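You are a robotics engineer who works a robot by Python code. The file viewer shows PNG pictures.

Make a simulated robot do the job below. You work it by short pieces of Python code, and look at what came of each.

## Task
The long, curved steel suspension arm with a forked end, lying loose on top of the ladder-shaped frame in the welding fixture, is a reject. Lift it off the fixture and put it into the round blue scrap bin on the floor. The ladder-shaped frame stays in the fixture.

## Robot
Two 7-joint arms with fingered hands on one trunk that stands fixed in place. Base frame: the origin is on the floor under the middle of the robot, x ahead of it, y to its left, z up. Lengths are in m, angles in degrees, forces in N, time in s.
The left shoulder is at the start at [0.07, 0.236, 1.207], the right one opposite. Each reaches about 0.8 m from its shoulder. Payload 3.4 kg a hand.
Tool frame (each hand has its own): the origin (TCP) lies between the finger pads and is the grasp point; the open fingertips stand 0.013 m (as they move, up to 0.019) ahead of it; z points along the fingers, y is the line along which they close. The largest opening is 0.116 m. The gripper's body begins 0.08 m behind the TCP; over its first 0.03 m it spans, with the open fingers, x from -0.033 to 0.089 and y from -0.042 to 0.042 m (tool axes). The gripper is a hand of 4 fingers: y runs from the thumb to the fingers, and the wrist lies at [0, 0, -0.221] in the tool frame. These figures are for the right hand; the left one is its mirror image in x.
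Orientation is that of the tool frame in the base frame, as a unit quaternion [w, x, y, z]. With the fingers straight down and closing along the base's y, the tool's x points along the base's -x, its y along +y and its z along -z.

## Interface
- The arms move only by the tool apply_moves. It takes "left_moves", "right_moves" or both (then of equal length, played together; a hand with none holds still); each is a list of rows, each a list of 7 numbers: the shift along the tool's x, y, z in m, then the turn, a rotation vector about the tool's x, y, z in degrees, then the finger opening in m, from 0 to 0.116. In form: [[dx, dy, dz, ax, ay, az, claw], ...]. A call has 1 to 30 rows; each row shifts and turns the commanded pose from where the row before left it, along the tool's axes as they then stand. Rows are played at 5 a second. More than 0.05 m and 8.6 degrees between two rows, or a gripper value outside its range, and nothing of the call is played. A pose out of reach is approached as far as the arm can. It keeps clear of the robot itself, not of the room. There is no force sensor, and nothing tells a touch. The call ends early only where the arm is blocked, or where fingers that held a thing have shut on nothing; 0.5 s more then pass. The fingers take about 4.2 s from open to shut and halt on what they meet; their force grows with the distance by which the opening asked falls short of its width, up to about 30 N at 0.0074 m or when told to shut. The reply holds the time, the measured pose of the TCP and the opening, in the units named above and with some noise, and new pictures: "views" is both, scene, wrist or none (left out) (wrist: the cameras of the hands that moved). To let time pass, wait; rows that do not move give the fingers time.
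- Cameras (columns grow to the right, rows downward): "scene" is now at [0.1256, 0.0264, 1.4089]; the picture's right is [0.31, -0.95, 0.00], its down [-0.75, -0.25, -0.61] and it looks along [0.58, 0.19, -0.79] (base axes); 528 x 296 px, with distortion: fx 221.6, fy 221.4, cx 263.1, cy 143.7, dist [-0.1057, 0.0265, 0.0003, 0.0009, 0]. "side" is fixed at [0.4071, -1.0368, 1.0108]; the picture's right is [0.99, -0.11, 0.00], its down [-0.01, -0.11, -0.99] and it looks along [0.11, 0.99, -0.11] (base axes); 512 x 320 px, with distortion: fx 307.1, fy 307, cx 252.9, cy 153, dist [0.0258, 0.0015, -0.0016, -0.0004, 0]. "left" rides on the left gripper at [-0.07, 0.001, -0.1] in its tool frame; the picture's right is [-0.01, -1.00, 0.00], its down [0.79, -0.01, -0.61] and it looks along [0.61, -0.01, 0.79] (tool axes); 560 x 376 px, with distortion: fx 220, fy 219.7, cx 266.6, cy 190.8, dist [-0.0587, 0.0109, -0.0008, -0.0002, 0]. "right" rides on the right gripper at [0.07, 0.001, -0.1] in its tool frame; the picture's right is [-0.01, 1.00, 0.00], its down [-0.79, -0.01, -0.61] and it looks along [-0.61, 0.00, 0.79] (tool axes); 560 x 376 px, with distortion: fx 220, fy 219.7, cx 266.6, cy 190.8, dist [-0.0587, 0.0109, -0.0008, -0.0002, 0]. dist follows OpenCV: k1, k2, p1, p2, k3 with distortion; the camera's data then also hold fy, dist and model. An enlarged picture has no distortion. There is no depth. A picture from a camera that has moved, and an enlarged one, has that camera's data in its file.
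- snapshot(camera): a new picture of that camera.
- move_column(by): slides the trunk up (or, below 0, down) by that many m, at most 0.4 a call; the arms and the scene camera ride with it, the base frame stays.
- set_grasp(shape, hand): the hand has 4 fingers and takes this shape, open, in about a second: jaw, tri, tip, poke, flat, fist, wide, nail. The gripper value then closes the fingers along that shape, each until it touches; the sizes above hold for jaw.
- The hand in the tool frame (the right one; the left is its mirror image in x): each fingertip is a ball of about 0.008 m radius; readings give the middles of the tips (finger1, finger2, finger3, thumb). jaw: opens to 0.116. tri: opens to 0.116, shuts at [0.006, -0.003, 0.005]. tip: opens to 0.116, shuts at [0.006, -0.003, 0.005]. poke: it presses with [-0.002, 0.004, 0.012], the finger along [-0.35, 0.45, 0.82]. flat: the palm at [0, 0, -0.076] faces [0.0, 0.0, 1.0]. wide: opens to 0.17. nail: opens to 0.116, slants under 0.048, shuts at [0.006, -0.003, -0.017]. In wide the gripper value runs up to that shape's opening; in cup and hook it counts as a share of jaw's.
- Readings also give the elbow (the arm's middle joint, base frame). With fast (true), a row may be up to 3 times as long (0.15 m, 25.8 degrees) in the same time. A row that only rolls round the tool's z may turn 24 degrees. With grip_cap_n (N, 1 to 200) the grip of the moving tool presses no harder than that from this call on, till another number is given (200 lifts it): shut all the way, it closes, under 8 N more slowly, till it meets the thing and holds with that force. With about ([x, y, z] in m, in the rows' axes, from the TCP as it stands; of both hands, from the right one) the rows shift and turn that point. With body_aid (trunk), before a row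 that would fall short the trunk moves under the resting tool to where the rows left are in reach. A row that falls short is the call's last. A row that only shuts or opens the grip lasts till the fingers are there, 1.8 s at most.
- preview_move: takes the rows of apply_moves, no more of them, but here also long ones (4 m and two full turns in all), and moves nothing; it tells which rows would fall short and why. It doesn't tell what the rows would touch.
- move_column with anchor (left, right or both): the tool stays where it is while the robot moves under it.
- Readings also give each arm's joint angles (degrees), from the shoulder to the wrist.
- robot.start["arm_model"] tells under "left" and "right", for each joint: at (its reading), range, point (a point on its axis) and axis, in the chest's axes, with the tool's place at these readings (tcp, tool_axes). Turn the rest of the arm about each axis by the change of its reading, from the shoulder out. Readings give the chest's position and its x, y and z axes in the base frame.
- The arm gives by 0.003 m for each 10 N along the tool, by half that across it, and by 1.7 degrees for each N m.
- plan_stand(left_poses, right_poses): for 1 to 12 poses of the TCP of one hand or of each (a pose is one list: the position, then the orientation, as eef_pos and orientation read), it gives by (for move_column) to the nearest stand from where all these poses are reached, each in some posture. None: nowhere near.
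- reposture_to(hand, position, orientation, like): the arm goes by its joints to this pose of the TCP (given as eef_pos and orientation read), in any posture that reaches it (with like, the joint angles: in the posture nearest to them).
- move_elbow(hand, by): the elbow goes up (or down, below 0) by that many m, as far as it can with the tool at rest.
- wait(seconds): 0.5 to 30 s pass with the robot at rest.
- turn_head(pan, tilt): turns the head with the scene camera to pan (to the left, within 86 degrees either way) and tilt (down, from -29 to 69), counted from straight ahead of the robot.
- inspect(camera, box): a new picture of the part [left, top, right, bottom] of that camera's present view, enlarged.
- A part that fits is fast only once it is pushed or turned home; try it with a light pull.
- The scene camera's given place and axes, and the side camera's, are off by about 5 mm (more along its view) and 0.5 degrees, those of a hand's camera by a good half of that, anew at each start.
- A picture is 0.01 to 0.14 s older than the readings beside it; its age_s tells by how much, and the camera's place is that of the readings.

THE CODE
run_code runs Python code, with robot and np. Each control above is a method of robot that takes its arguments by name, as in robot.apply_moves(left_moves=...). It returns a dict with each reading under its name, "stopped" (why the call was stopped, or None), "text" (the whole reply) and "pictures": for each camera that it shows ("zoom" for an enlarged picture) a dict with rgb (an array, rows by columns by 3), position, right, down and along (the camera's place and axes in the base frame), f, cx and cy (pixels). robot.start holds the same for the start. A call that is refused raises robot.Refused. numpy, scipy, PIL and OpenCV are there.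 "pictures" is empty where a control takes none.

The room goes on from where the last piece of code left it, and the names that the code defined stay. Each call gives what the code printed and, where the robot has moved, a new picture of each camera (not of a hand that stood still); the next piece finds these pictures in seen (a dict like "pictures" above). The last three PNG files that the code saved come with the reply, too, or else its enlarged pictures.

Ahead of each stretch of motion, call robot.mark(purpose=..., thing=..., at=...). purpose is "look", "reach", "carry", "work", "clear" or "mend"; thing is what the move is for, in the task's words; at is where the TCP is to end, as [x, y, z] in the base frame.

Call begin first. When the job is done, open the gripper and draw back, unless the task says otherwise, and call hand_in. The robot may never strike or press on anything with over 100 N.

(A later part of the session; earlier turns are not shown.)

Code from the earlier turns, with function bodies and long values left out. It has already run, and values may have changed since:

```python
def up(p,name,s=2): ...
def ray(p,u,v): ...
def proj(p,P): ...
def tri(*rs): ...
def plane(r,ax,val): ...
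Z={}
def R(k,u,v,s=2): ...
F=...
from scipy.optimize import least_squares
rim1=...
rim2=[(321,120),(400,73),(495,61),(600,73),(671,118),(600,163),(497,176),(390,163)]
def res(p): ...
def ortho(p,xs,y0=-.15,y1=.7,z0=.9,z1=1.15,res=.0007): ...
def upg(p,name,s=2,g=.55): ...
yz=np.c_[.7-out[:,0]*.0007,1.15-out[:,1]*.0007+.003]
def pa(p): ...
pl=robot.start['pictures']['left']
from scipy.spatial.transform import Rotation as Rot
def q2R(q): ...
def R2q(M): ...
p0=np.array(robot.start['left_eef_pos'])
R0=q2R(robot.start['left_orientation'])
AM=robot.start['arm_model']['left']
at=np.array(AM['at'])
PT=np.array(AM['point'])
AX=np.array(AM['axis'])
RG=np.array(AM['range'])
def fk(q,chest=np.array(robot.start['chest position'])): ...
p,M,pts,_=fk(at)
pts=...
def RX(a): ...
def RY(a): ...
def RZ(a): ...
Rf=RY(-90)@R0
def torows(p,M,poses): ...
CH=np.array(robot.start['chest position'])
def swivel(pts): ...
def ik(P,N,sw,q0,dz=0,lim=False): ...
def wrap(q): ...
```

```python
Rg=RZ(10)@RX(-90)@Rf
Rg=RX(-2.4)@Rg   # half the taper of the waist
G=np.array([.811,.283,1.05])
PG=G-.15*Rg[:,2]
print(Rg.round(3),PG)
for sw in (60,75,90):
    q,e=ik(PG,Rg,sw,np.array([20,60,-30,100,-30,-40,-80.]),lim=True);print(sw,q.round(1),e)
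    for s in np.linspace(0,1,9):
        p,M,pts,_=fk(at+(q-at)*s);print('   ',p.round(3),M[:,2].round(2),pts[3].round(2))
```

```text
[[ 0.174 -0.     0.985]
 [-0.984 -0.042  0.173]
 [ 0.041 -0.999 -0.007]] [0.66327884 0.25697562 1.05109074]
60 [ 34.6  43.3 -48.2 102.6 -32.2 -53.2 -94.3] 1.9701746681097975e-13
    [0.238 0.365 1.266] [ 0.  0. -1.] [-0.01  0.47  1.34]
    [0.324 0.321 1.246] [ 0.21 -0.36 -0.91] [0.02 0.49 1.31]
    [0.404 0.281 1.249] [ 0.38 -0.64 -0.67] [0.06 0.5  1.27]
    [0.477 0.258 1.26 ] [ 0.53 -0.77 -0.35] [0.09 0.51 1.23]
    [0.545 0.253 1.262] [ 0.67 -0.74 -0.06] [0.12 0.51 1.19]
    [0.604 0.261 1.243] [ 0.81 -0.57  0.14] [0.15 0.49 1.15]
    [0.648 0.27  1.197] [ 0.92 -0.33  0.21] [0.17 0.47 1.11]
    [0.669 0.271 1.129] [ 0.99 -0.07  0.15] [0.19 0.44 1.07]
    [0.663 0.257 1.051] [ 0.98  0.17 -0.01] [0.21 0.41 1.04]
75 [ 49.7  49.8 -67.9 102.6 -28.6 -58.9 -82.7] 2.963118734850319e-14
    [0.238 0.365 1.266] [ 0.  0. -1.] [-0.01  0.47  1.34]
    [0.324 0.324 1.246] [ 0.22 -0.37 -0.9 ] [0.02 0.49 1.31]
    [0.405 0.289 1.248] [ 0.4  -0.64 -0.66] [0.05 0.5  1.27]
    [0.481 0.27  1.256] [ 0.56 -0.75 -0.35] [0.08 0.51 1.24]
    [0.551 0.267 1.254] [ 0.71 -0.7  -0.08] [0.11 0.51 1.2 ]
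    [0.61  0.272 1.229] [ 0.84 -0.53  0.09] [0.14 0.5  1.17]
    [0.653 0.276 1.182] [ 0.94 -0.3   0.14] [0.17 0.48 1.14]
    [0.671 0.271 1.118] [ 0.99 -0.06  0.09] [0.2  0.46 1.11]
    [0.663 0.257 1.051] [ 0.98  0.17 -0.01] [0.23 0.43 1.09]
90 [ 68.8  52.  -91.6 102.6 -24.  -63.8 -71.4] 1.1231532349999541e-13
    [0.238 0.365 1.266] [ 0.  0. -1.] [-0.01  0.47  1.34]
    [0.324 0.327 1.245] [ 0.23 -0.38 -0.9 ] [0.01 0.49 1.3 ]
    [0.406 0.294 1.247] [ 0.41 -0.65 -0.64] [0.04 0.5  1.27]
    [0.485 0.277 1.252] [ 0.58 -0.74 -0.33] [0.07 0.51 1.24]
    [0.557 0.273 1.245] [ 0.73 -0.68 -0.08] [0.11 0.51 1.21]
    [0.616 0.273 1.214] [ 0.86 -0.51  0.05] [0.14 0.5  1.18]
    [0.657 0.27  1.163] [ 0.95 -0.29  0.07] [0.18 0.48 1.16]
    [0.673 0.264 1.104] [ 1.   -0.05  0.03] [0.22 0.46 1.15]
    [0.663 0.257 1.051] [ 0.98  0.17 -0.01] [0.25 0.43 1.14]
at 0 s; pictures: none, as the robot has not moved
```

```python
robot.mark(purpose='reach',thing='steel suspension arm',at=[float(v) for v in G])
r=robot.reposture_to(hand='left',position=[float(v) for v in PG],orientation=[float(v) for v in R2q(Rg)],like=[49.7,49.8,-67.9,102.6,-28.6,-58.9,-82.7])
print(r['text'])
Z['w1']=robot.snapshot(camera='left')['pictures']['left'];upg(Z['w1'],'w1.png',g=.7)
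Z['d4']=robot.inspect(camera='side',box=[220,70,370,170])['pictures']['zoom']; upg(Z['d4'],'d4.png',g=.7)
Z['s5']=robot.inspect(camera='scene',box=[170,10,320,110])['pictures']['zoom']; upg(Z['s5'],'s5.png',g=.7)
```

```text
t: 3.9
left_eef_pos: [0.6626, 0.2576, 1.0506]
left_orientation: [-0.53, 0.553, -0.444, 0.466]
left_width: 0.116
left_shape: jaw
left_fingertips: [[-0.0186, 0.0661, 0.0044], [0.019, 0.0663, 0.0053], [0.0193, -0.0654, 0.0053], [-0.0194, -0.0663, 0.0051]]
left_joint angles: [55.7, 51.5, -75.6, 103.4, -27.5, -61.0, -78.6]
left_elbow: [0.2312, 0.4357, 1.1053]
right_eef_pos: [0.4077, 0.0589, 1.3235]
right_orientation: [-0.001, 0.0, 1.0, 0.0]
right_width: 0.1159
right_shape: jaw
right_fingertips: [[0.0191, 0.0659, 0.0048], [-0.0192, 0.0657, 0.0052], [-0.019, -0.0655, 0.0052], [0.0195, -0.0663, 0.0044]]
right_joint angles: [137.0, -9.1, -93.4, 42.9, 131.9, -114.9, -29.8]
right_elbow: [0.2507, -0.1658, 1.4043]
trunk travel left (down, up): [-0.714, 0.226]
chest position: [0.0024, 0.0019, 1.2078]
chest axes: [[1.0, 0.0, -0.0027], [0.0, 1.0, -0.0013], [0.0027, 0.0013, 1.0]]
head pan, tilt: [18.1, 52.1]
at 4 s; pictures: scene, left, side, w1.png, d4.png, s5.png
```

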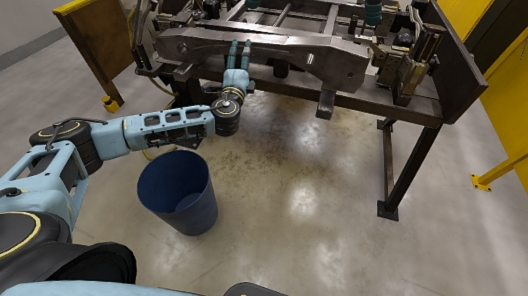

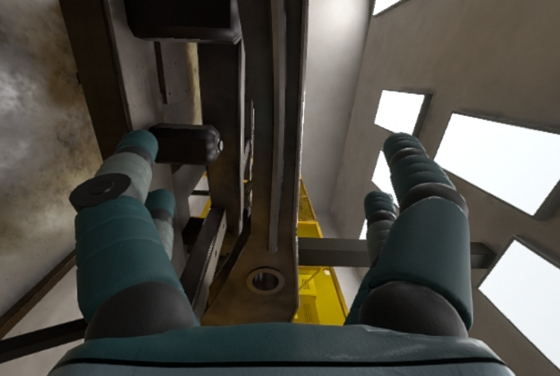

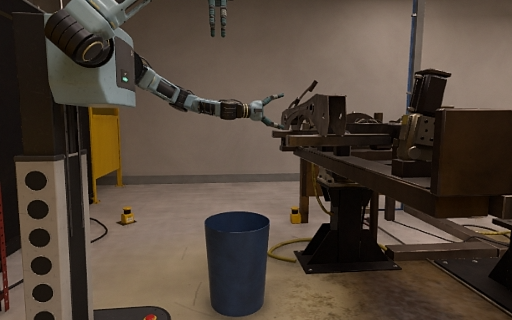

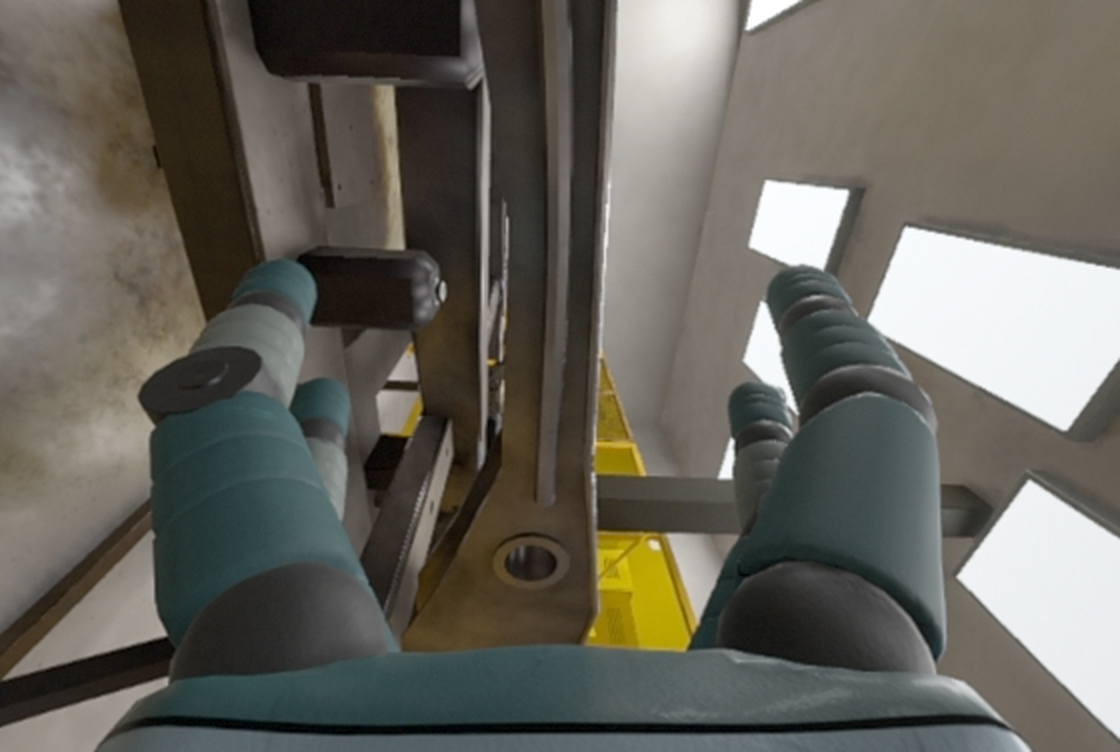

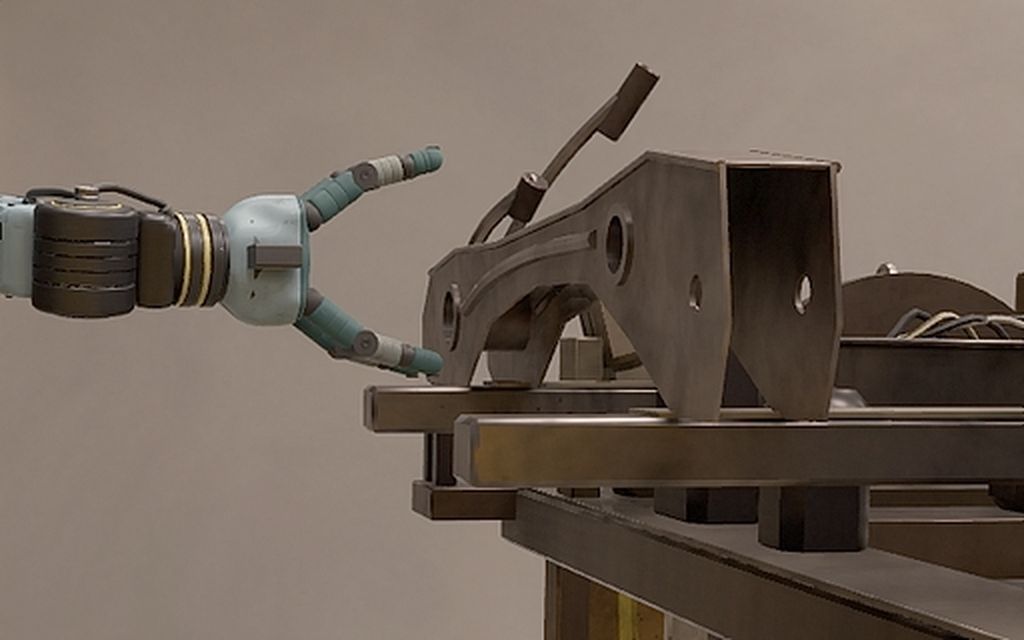

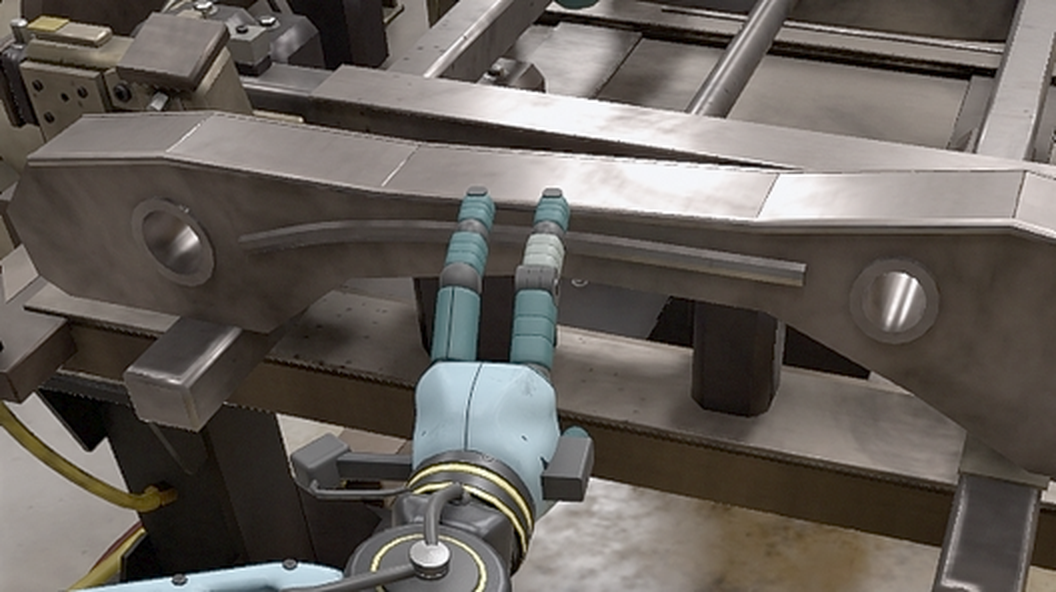

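```python
def pose(r): return np.array(r['left_eef_pos']),q2R(r['left_orientation'])
p,M=pose(r)
for t in r['left_fingertips']:
    P=p+M@np.array(t);print(P.round(4),'side',(proj(Z['d4'],P)*2+.5).round(),'scene',(proj(Z['s5'],P)*2+.5).round(),'wrist',(proj(Z['w1'],P)*2+.5).round())
print('hole w+side',tri(R('w1',531,562),R('d4',618,244)))
print('hole w+scene',tri(R('w1',531,562),R('s5',895,301)))
print('hole all',tri(R('w1',531,562),R('s5',895,301),R('d4',618,244)))
print('ribend',tri(R('w1',546,502),R('s5',803,276),R('d4',591,239)))
for u,v in [(610,130),(489,130),(606,220),(502,220),(603,300),(506,300),(613,60),(484,60)]:
    print(plane(R('w1',u,v),0,.75).round(4))
print('block base',tri(R('w1',268,72),R('s2',742,432)), tri(R('w1',268,72),R('d4',700,522)))
for x in (.85,.88,.9): print(plane(R('w1',462,55),0,x))
```

```text
[0.6639 0.2737 0.9837] side [406. 360.] scene [516. 424.] wrist [279. 293.]
[0.6713 0.2368 0.9852] side [428. 359.] scene [581. 426.] wrist [319. 400.]
[0.671  0.2425 1.1168] side [428. 155.] scene [560. 196.] wrist [736. 404.]
[0.6641 0.2805 1.1159] side [406. 161.] scene [482. 192.] wrist [780. 293.]
hole w+side (array([0.74805848, 0.07657997, 1.05701953]), [0.003111259248433669, 0.0031112592484339725])
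hole w+scene (array([0.73995589, 0.08225407, 1.05660452]), [0.003920628618267761, 0.003920628618267576])
hole all (array([0.74580012, 0.07990147, 1.05484806]), [0.005162057686415244, 0.0051530560012040035, 0.003449410421787012])
ribend (array([0.74501312, 0.13133035, 1.06036205]), [0.005675423495490764, 0.004984584419038345, 0.0034592396463195988])
[0.75   0.3203 1.0791]
[0.75   0.3176 1.0312]
[0.75   0.286  1.0817]
[0.75   0.2835 1.0372]
[0.75   0.2506 1.0847]
[0.75   0.2482 1.0398]
[0.75   0.3438 1.0774]
[0.75   0.3411 1.029 ]
block base (array([0.86525649, 0.34651123, 0.88079929]), [0.006056153900584699, 0.006056153900584305]) (array([0.90069642, 0.35444682, 0.86534626]), [0.0025458229200407095, 0.0025458229200407286])
[0.85       0.35942268 1.00670553]
[0.88       0.36455084 1.00247648]
[0.9        0.36796962 0.99965711]
at 4 s; pictures: none, as the robot has not moved
```

```python
from scipy.spatial.transform import Slerp
def ease(n): 
    s=np.linspace(0,1,n+1)[1:];return s*s*(3-2*s)
def line(P0,M0,w0,P1,M1,w1,n):
    sl=Slerp([0,1],Rot.from_matrix([M0,M1]))
    return [(np.array(P0)+(np.array(P1)-np.array(P0))*s,sl(min(s,1)).as_matrix(),w0+(w1-w0)*s) for s in ease(n)]
CMD=[PG.copy(),Rg.copy(),.116]
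def show(r):
    p,M=pose(r)
    print('t',r['t'],'stopped',r['stopped'],'pos',p,'err mm',((p-CMD[0])*1000).round(1),'rot err (base)',Rot.from_matrix(M@CMD[1].T).as_rotvec(degrees=True).round(2))
    print(' w',r['left_width'],r['left_fingertips'],'\n q',r['left_joint angles'],'elbow',r['left_elbow'],'chest',r['chest position'])
def play(poses,**kw):
    global CMD
    r=robot.apply_moves(left_moves=torows(CMD[0],CMD[1],poses),**kw)
    CMD=[np.array(poses[-1][0]),poses[-1][1],poses[-1][2]];show(r);return r
G=np.array([.809,.279,1.055])
r=play(line(*CMD,G,Rg,.08,10))
Z['w2']=robot.snapshot(camera='left')['pictures']['left'];upg(Z['w2'],'w2.png',g=.6)
Z['d5']=robot.inspect(camera='side',box=[260,85,340,145])['pictures']['zoom']; upg(Z['d5'],'d5.png',g=.7)
Z['s6']=robot.inspect(camera='scene',box=[200,10,300,80])['pictures']['zoom']; upg(Z['s6'],'s6.png',g=.8)
```

```text
t 6.2 stopped None pos [0.8073 0.2792 1.0547] err mm [-1.7  0.2 -0.3] rot err (base) [-0.16 -0.28 -0.06]
 w 0.0804 [[-0.0188, 0.0478, 0.0054], [0.0185, 0.0469, 0.0052], [0.0179, -0.0464, 0.0049], [-0.0194, -0.0479, 0.0054]] 
 q [65.7, 28.5, -73.2, 55.4, -31.6, -35.8, -73.4] elbow [0.303, 0.3447, 1.1102] chest [0.0037, 0.0016, 1.2082]
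at 6 s; pictures: scene, left, side, w2.png, d5.png, s6.png
```

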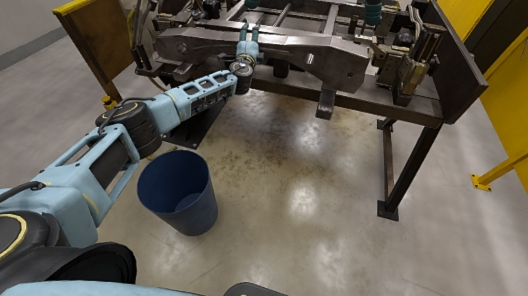

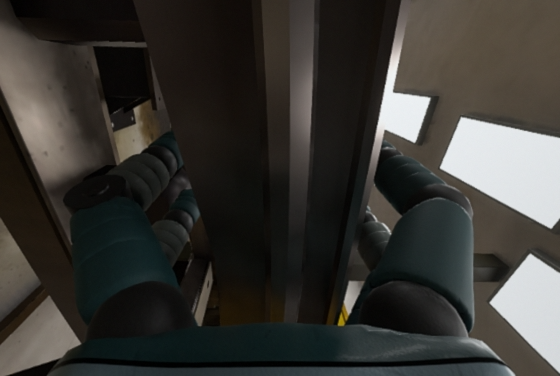

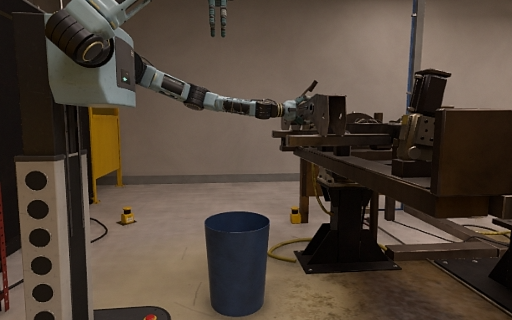

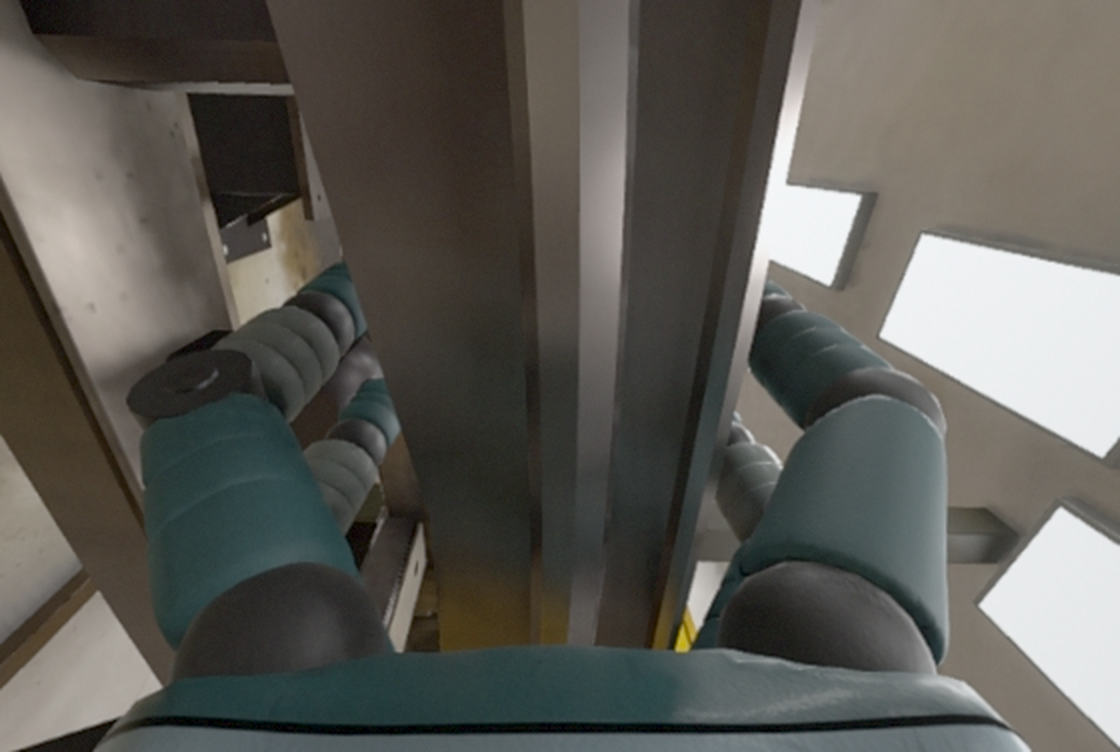

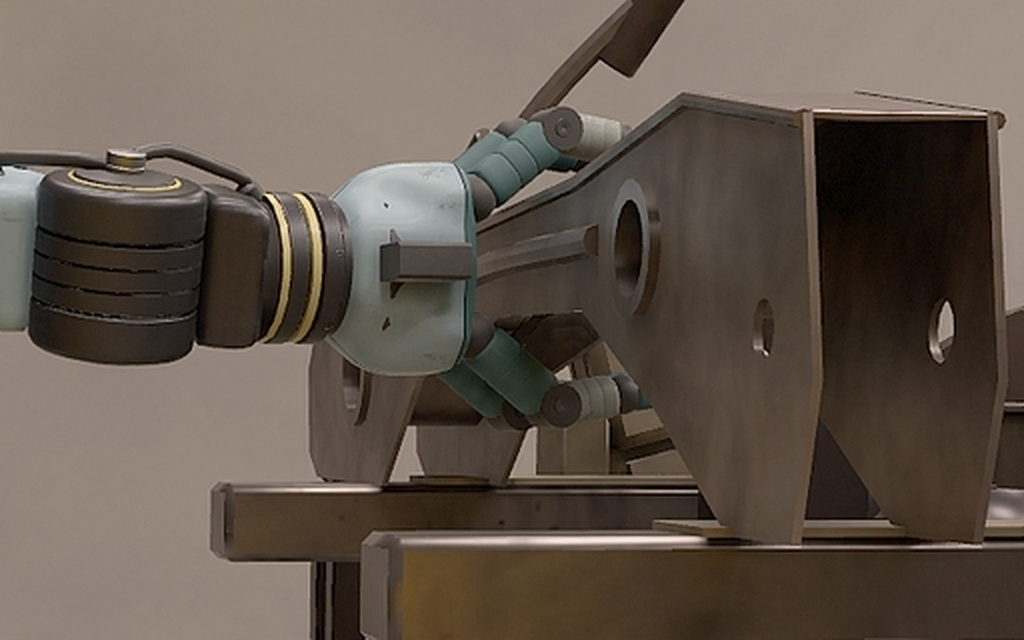

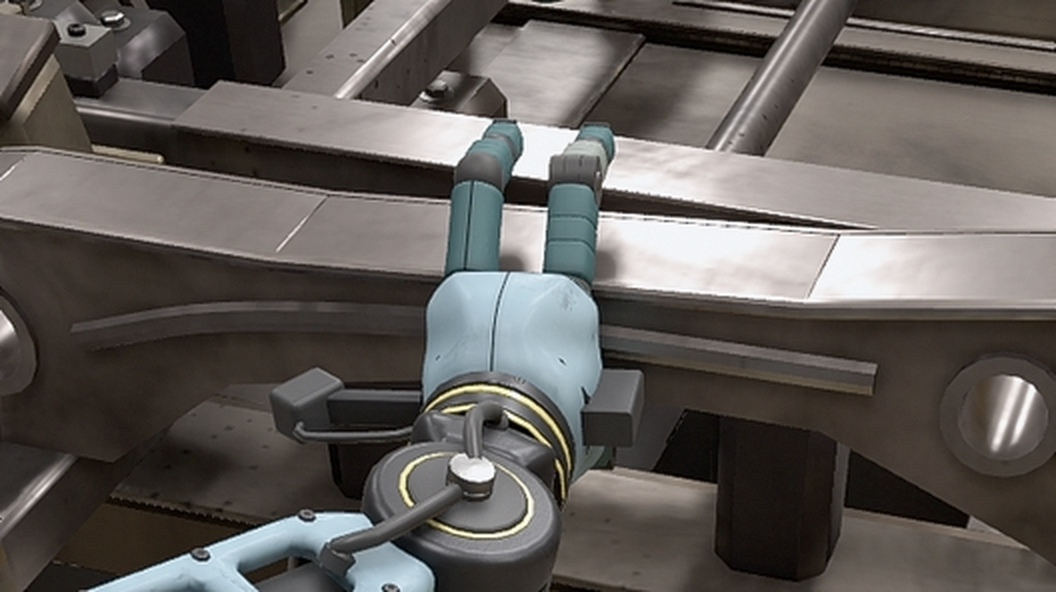

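```python
e1t=[(613,60),(610,130),(606,220),(603,300)];e1b=[(484,60),(489,130),(502,220),(506,300)]
e2t=[(817,2),(788,180),(767,280),(733,415),(695,560)];e2b=[(268,2),(315,170),(345,262),(385,380),(422,520),(440,640)]
for x in (.745,.747,.749,.751,.753):
    o=[]
    for k,l in (('w1',e1t),('w1',e1b),('w2',e2t),('w2',e2b)):
        P=np.array([plane(R(k,u,v),0,x) for u,v in l])[::-1]
        o.append(np.interp([.28,.31,.33],P[:,1],P[:,2]))
    print(x,(o[0]-o[1]).round(4),(o[2]-o[3]).round(4),((o[2]+o[3])/2).round(4))
```

```text
0.745 [0.0436 0.0461 0.0471] [0.0418 0.0442 0.0472] [1.0603 1.0576 1.055 ]
0.747 [0.0441 0.0466 0.0476] [0.0435 0.0463 0.0492] [1.0605 1.0577 1.0551]
0.749 [0.0445 0.0471 0.0481] [0.0454 0.0483 0.0512] [1.0607 1.0578 1.0551]
0.751 [0.045  0.0476 0.0486] [0.0473 0.0503 0.0532] [1.0608 1.0579 1.0552]
0.753 [0.0454 0.0481 0.0491] [0.0492 0.0523 0.0552] [1.0609 1.058  1.0553]
at 6 s; pictures: none, as the robot has not moved
```

```python
G2=G+[.002,0,.002]
r=play([(G2,Rg,.07),(G2,Rg,0.0),(G2,Rg,0.0),(G2,Rg,0.0)])
rg=r
Z['w3']=robot.snapshot(camera='left')['pictures']['left'];upg(Z['w3'],'w3.png',g=.6)
Z['d6']=robot.inspect(camera='side',box=[260,85,340,145])['pictures']['zoom']; upg(Z['d6'],'d6.png',g=.7)
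Z['s7']=robot.inspect(camera='scene',box=[200,10,300,80])['pictures']['zoom']; upg(Z['s7'],'s7.png',g=.8)
```

```text
t 9.0 stopped None pos [0.8132 0.2795 1.0586] err mm [2.2 0.5 1.6] rot err (base) [-0.42  0.02 -0.76]
 w 0.0305 [[-0.0183, 0.0212, 0.0034], [0.0194, 0.0158, 0.0018], [0.0199, -0.0175, 0.003], [-0.0201, -0.0197, 0.0025]] 
 q [66.4, 28.1, -73.1, 54.0, -31.4, -34.2, -73.3] elbow [0.3067, 0.3398, 1.1136] chest [0.0044, 0.0021, 1.2081]
at 9 s; pictures: scene, left, side, w3.png, d6.png, s7.png
```

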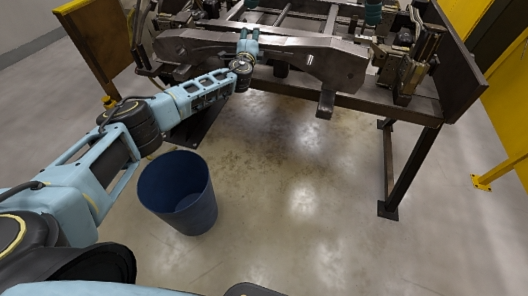

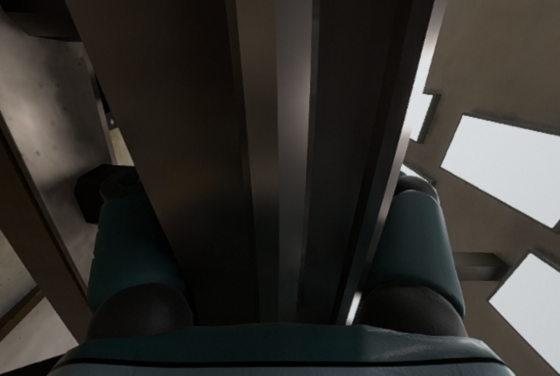

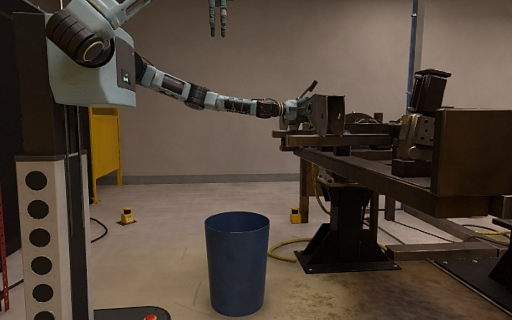

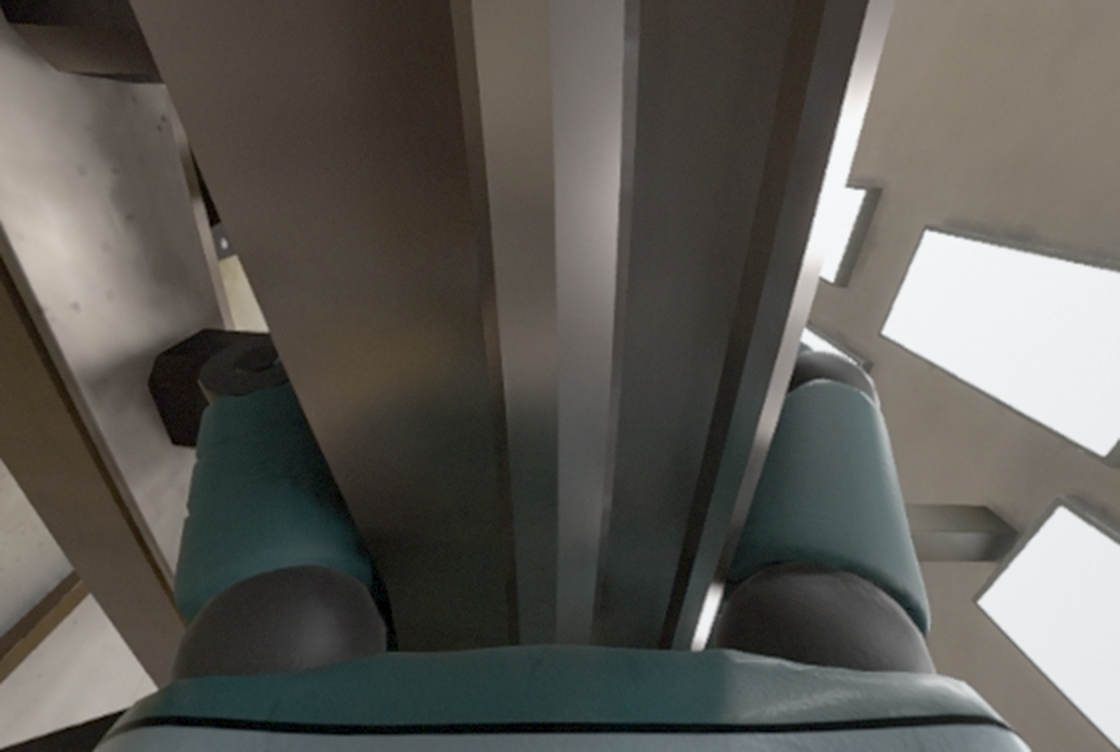

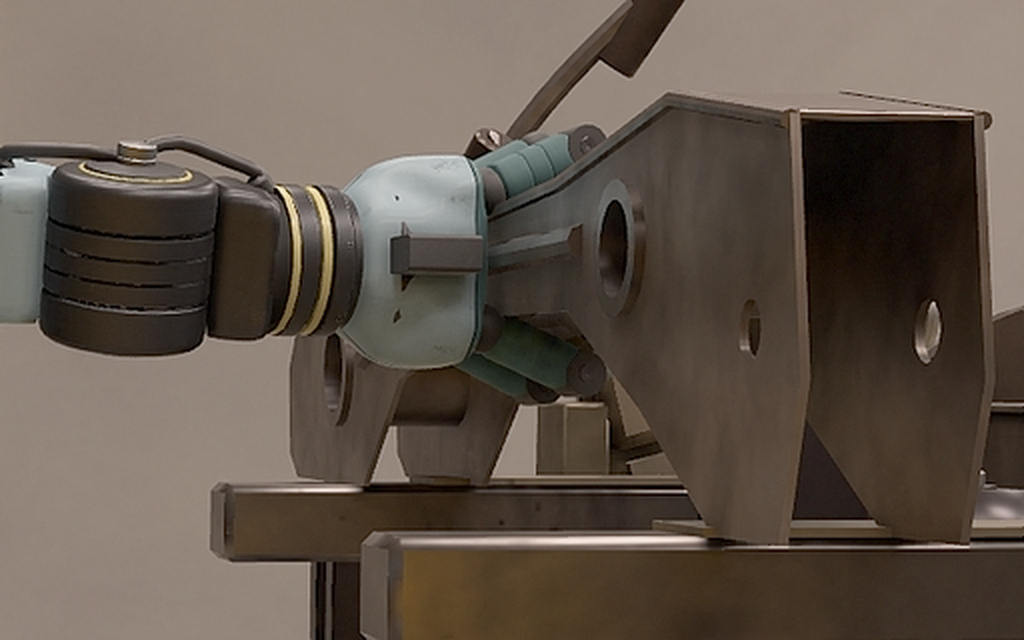

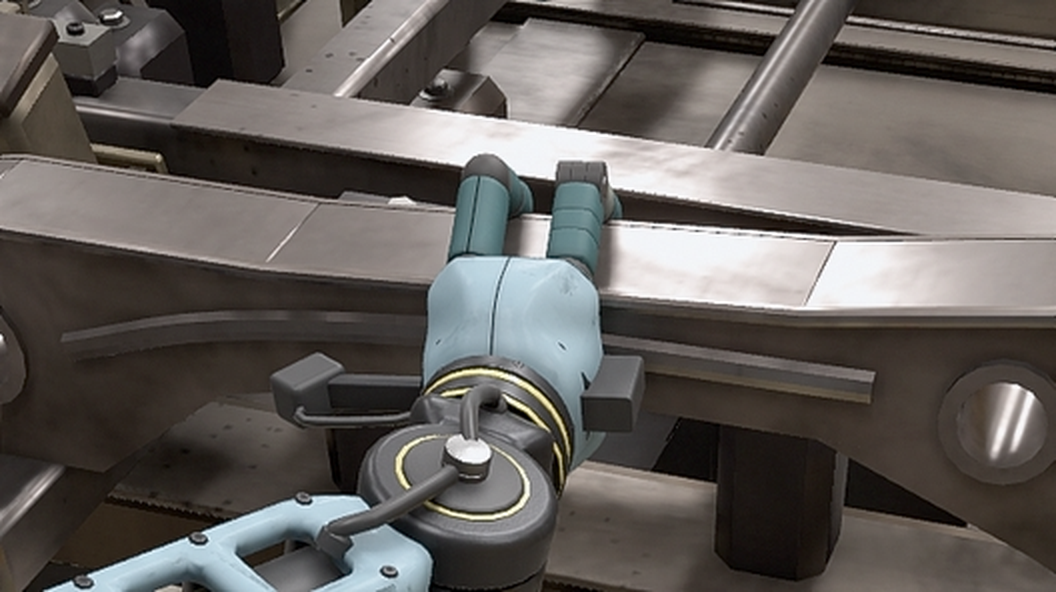

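```python
robot.mark(purpose='carry',thing='steel suspension arm',at=[0.55,0.68,0.35])
r=play(line(*CMD,G2+[-.008,0,.06],Rg,0.0,8))
Z['w4']=robot.snapshot(camera='left')['pictures']['left']
Z['d7']=robot.inspect(camera='side',box=[250,70,360,150])['pictures']['zoom']; upg(Z['d7'],'d7.png',g=.7)
Z['s8']=robot.inspect(camera='scene',box=[135,0,385,110])['pictures']['zoom']; upg(Z['s8'],'s8.png',g=.8)
```

```text
t 12.0 stopped None pos [0.8015 0.2787 1.117 ] err mm [-1.5 -0.3  0. ] rot err (base) [-0.99 -2.03 -0.19]
 w 0.0287 [[-0.0192, 0.0229, 0.0025], [0.0194, 0.0158, 0.0018], [0.0195, -0.0163, 0.0018], [-0.0186, -0.0158, 0.0018]] 
 q [69.5, 34.2, -71.7, 67.3, -21.8, -40.5, -83.1] elbow [0.299, 0.368, 1.1326] chest [0.0095, 0.0035, 1.2074]
at 12 s; pictures: scene, right, left, side, d7.png, s8.png
```

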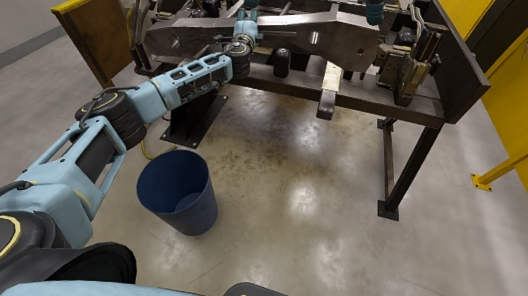

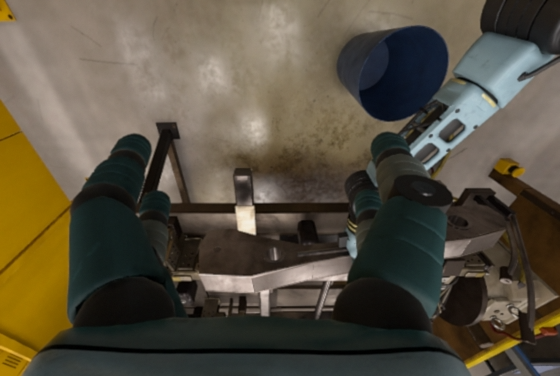

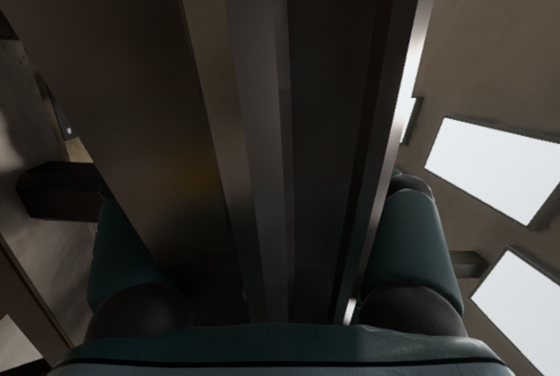

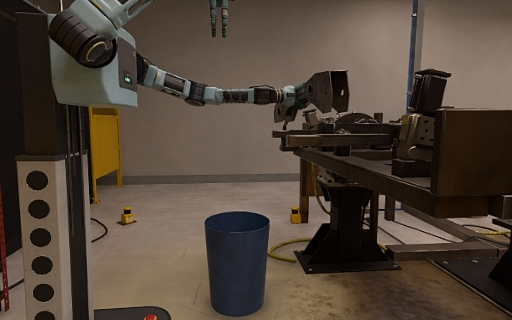

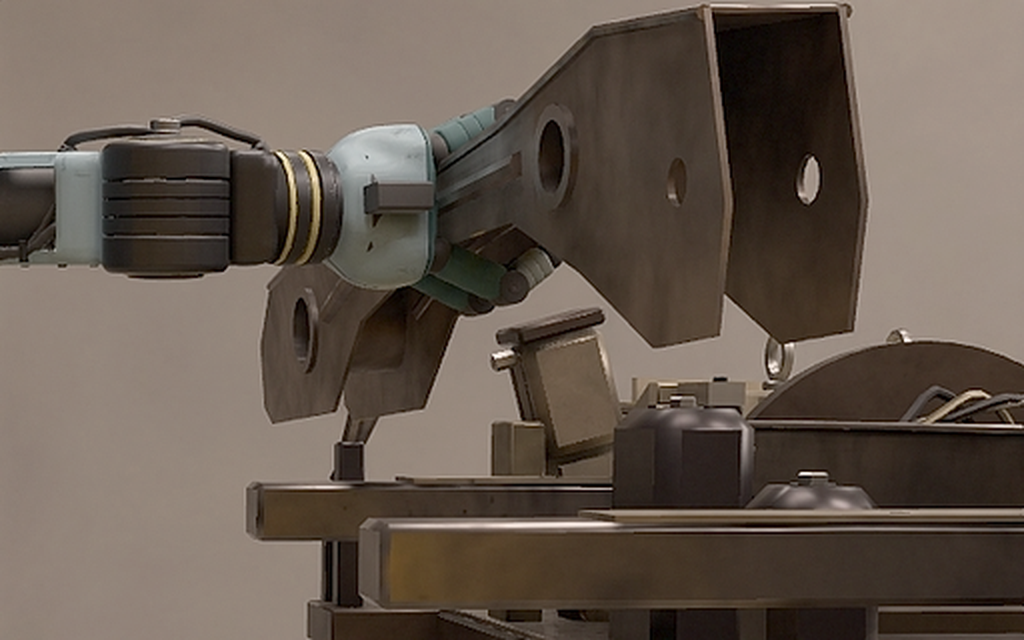

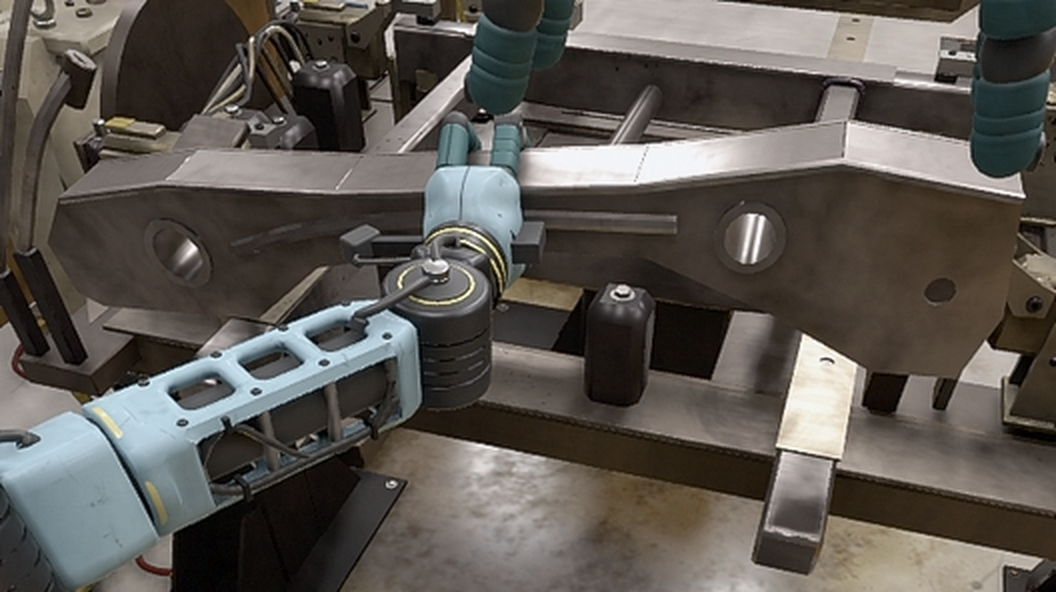

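```python
MP={'holeR':(0.746,0.0807,1.0526),'small':(0.75,-0.0498,1.0224),'endTF':(0.75,-0.0806,1.085),'endTB':(0.81,-0.0806,1.085),'peakF':(0.749,0.030,1.101),'peakB':(0.81,0.030,1.101),'holeL':(0.746,0.539,1.007),'LTF':(0.749,0.632,1.045),'botR':(0.75,-0.0806,0.957),'LbendF':(.749,.526,1.063),'LbendB':(.81,.526,1.063),'LTB':(.81,.632,1.045)}
C0=np.array([.78,.28,1.05])
def fitpart(obs,T0,R0_):
    def f(x):
        Rr=Rot.from_rotvec(x[3:]).as_matrix()@R0_;out=[]
        for k,nm,u,v in obs:
            P=x[:3]+Rr@(np.array(MP[nm])-C0);o,d=R(k,u,v);out+=list(np.cross(P-o,d))
        return out
    s=least_squares(f,np.r_[T0,0,0,0]);print('rms',np.sqrt(np.mean(s.fun**2)*3))
    return s.x[:3],Rot.from_rotvec(s.x[3:]).as_matrix()@R0_
obs=[('d7','holeR',555,157),('d7','small',676,181),('d7','endTF',707,7),('d7','endTB',848,6),('d7','peakF',592,27),('d7','holeL',303,326),('d7','botR',718,336),
('s8','holeR',748,236),('s8','small',939,290),('s8','endTF',1022,198),('s8','peakF',843,162),('s8','holeL',179,252),('s8','LTF',58,201),('s8','botR',960,378)]
T,Rr=fitpart(obs,C0+[0,0,.06],np.eye(3))
p,M=pose(r)
print(T,Rot.from_matrix(Rr).as_rotvec(degrees=True))
Th=M.T@(T-p);Rh=M.T@Rr;print(Th,Rh.round(3))
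# dense outline of the part
pp=[]
for i in range(len(yz)):
    a,b=yz[i],yz[(i+1)%len(yz)]
    for s in np.linspace(0,1,max(2,int(np.linalg.norm(a-b)/.005)),endpoint=False):
        for x in (.75,.81): pp.append([x,*(a+(b-a)*s)])
PP=np.array(pp)-C0
def part(P,N): return P+(N@(Th[:,None]+Rh@PP.T)).T
# bin: refit rim with three cameras
Z['b3']=robot.inspect(camera='right',box=[320,15,460,130])['pictures']['zoom']; upg(Z['b3'],'b3.png',g=.6)
Z['b4']=robot.inspect(camera='scene',box=[120,140,240,245])['pictures']['zoom']; upg(Z['b4'],'b4.png',g=.6)
```

```text
rms 0.003441307426686573
[0.76112335 0.27927156 1.10884127] [-2.9875781  -2.89188428  3.94088106]
[-0.00788993  0.00668525 -0.03987759] [[ 0.102 -0.995  0.006]
 [-0.018 -0.008 -1.   ]
 [ 0.995  0.102 -0.018]]
at 12 s; pictures: b3.png, b4.png
```

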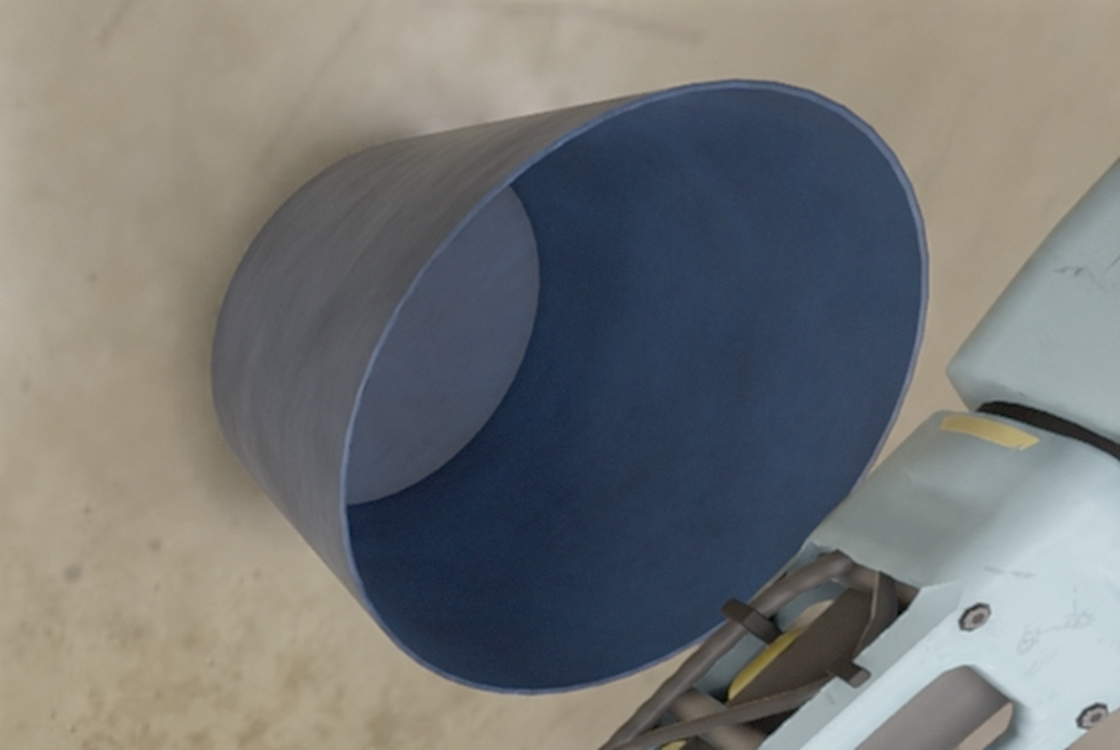

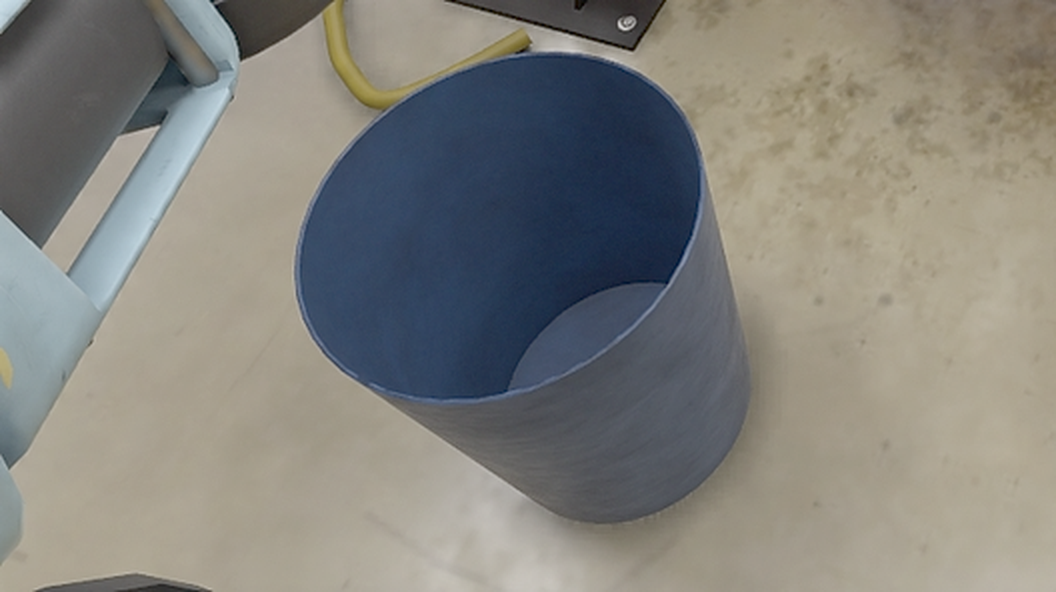

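```python
rim3=[(740,81),(850,115),(915,200),(926,290),(900,410),(850,500),(680,652),(530,693),(420,660),(355,575),(345,470),(390,330),(480,210),(600,120)]
fl3=[(515,190),(538,255),(530,335),(490,415),(430,475),(355,504)]
fl1=[(512,385),(530,345),(575,306),(620,288),(660,285)]
ob3=[(212,370),(228,285),(280,205),(222,425)]
ob1=[(610,524),(680,500),(735,445),(750,400)]
ob2=[(362,572),(400,605),(497,622),(590,606),(634,570)]
cams={'b1':0,'b2':1,'b3':2,'s5':0,'d4':1,'s1':0,'s2':0,'d1':1,'r1':2}
tips=[('d4',430,158,[0.671,0.2425,1.1168]),('d4',430,363,[0.6713,0.2368,0.9852]),('s5',553,204,[0.671,0.2425,1.1168]),('s5',477,202,[0.6641,0.2805,1.1159])]
def Rc(x,k,u,v):
    o,d=R(k,u,v);i=cams[k];c=x[6+6*i:12+6*i]
    return o+c[:3],Rot.from_rotvec(c[3:]).apply(d)
ties=[list(v) for v in F.values()]+[[('s1',516,201),('r1',420,470),('d1',513,110)],[('s1',413,267),('r1',531,383),('d1',473,224)],[('s1',612,346),('r1',263,342),('d1',573,285)],[('b1',627,26),('b2',888,373)],[('b1',528,41),('b2',808,325)]]
def res(x):
    out=[]
    for k,l in (('b1',rim1),('b2',rim2),('b3',rim3)):
        for u,v in l:
            P=plane(Rc(x,k,u,v),2,x[2]); out.append((np.hypot(P[0]-x[0],P[1]-x[1])-x[3])/(.004 if k=='b2' else .002))
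    for k,l in (('b1',fl1),('b3',fl3)):
        for u,v in l:
            P=plane(Rc(x,k,u,v),2,x[5]); out.append((np.hypot(P[0]-x[0],P[1]-x[1])-x[4])/.003)
    for k,l in (('b1',ob1),('b2',ob2),('b3',ob3)):
        for u,v in l:
            P=plane(Rc(x,k,u,v),2,0); out.append((np.hypot(P[0]-x[0],P[1]-x[1])-x[4]-.004)/.004)
    for k,u,v,P in tips:
        o,d=Rc(x,k,u,v);out+=list(np.cross(np.array(P)-o,d)/.002)
    for t in ties:
        rs=[Rc(x,*a) for a in t];P,_=tri(*rs)
        for o,d in rs: out+=list(np.cross(P-o,d)/.002)
    for i in range(3):
        c=x[6+6*i:12+6*i];out+=list(c[:3]/.004)+list(c[3:]/np.radians(.4))
    out.append((x[5]-.005)/.01)
    return out
s=least_squares(res,np.r_[.49,.61,.45,.178,.145,.005,np.zeros(18)]);XB=s.x
print(XB[:6].round(4),np.sqrt(np.mean(s.fun**2)));print(XB[6:].reshape(3,6).round(4))
print(np.sqrt(np.diag(np.linalg.inv(s.jac.T@s.jac)))[:6].round(4))
for nm,t in zip(F,ties): print(nm,tri(*[Rc(XB,*a) for a in t])[0].round(4))
# surroundings
print('post foot',plane(R('s3',470,378),2,0),'hose on floor',plane(R('s3',575,550),2,.01))
```

```text
[0.4977 0.609  0.4603 0.1773 0.1461 0.0018] 0.38793239395880647
[[ 0.0008  0.0027 -0.0027  0.0003 -0.01   -0.0085]
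 [ 0.0016 -0.0012  0.0016  0.0014  0.0039  0.0029]
 [-0.002   0.0021 -0.0032 -0.0014  0.0002  0.0058]]
[0.0026 0.0032 0.0016 0.0006 0.0016 0.0058]
bigholeR [0.746  0.0784 1.0564]
small [ 0.749  -0.0515  1.0259]
endTF [ 0.7503 -0.0822  1.0883]
endTB [ 0.8099 -0.0818  1.0885]
peakF [0.7482 0.0275 1.1046]
peakB [0.8079 0.0285 1.1048]
holeL [0.7456 0.5303 1.0152]
LTF [0.7469 0.6197 1.0527]
LbendF [0.7471 0.5164 1.0691]
railR [ 0.6411 -0.0019  0.9608]
railL [0.68   0.52   0.9594]
botR [ 0.7507 -0.0821  0.9611]
kneeR [ 0.7528 -0.0965  1.0074]
bend2 [0.7496 0.1576 1.0842]
post foot [1.17459074 1.8555136  0.        ] hose on floor [0.74110541 1.1628151  0.01      ]
at 12 s; pictures: none, as the robot has not moved
```

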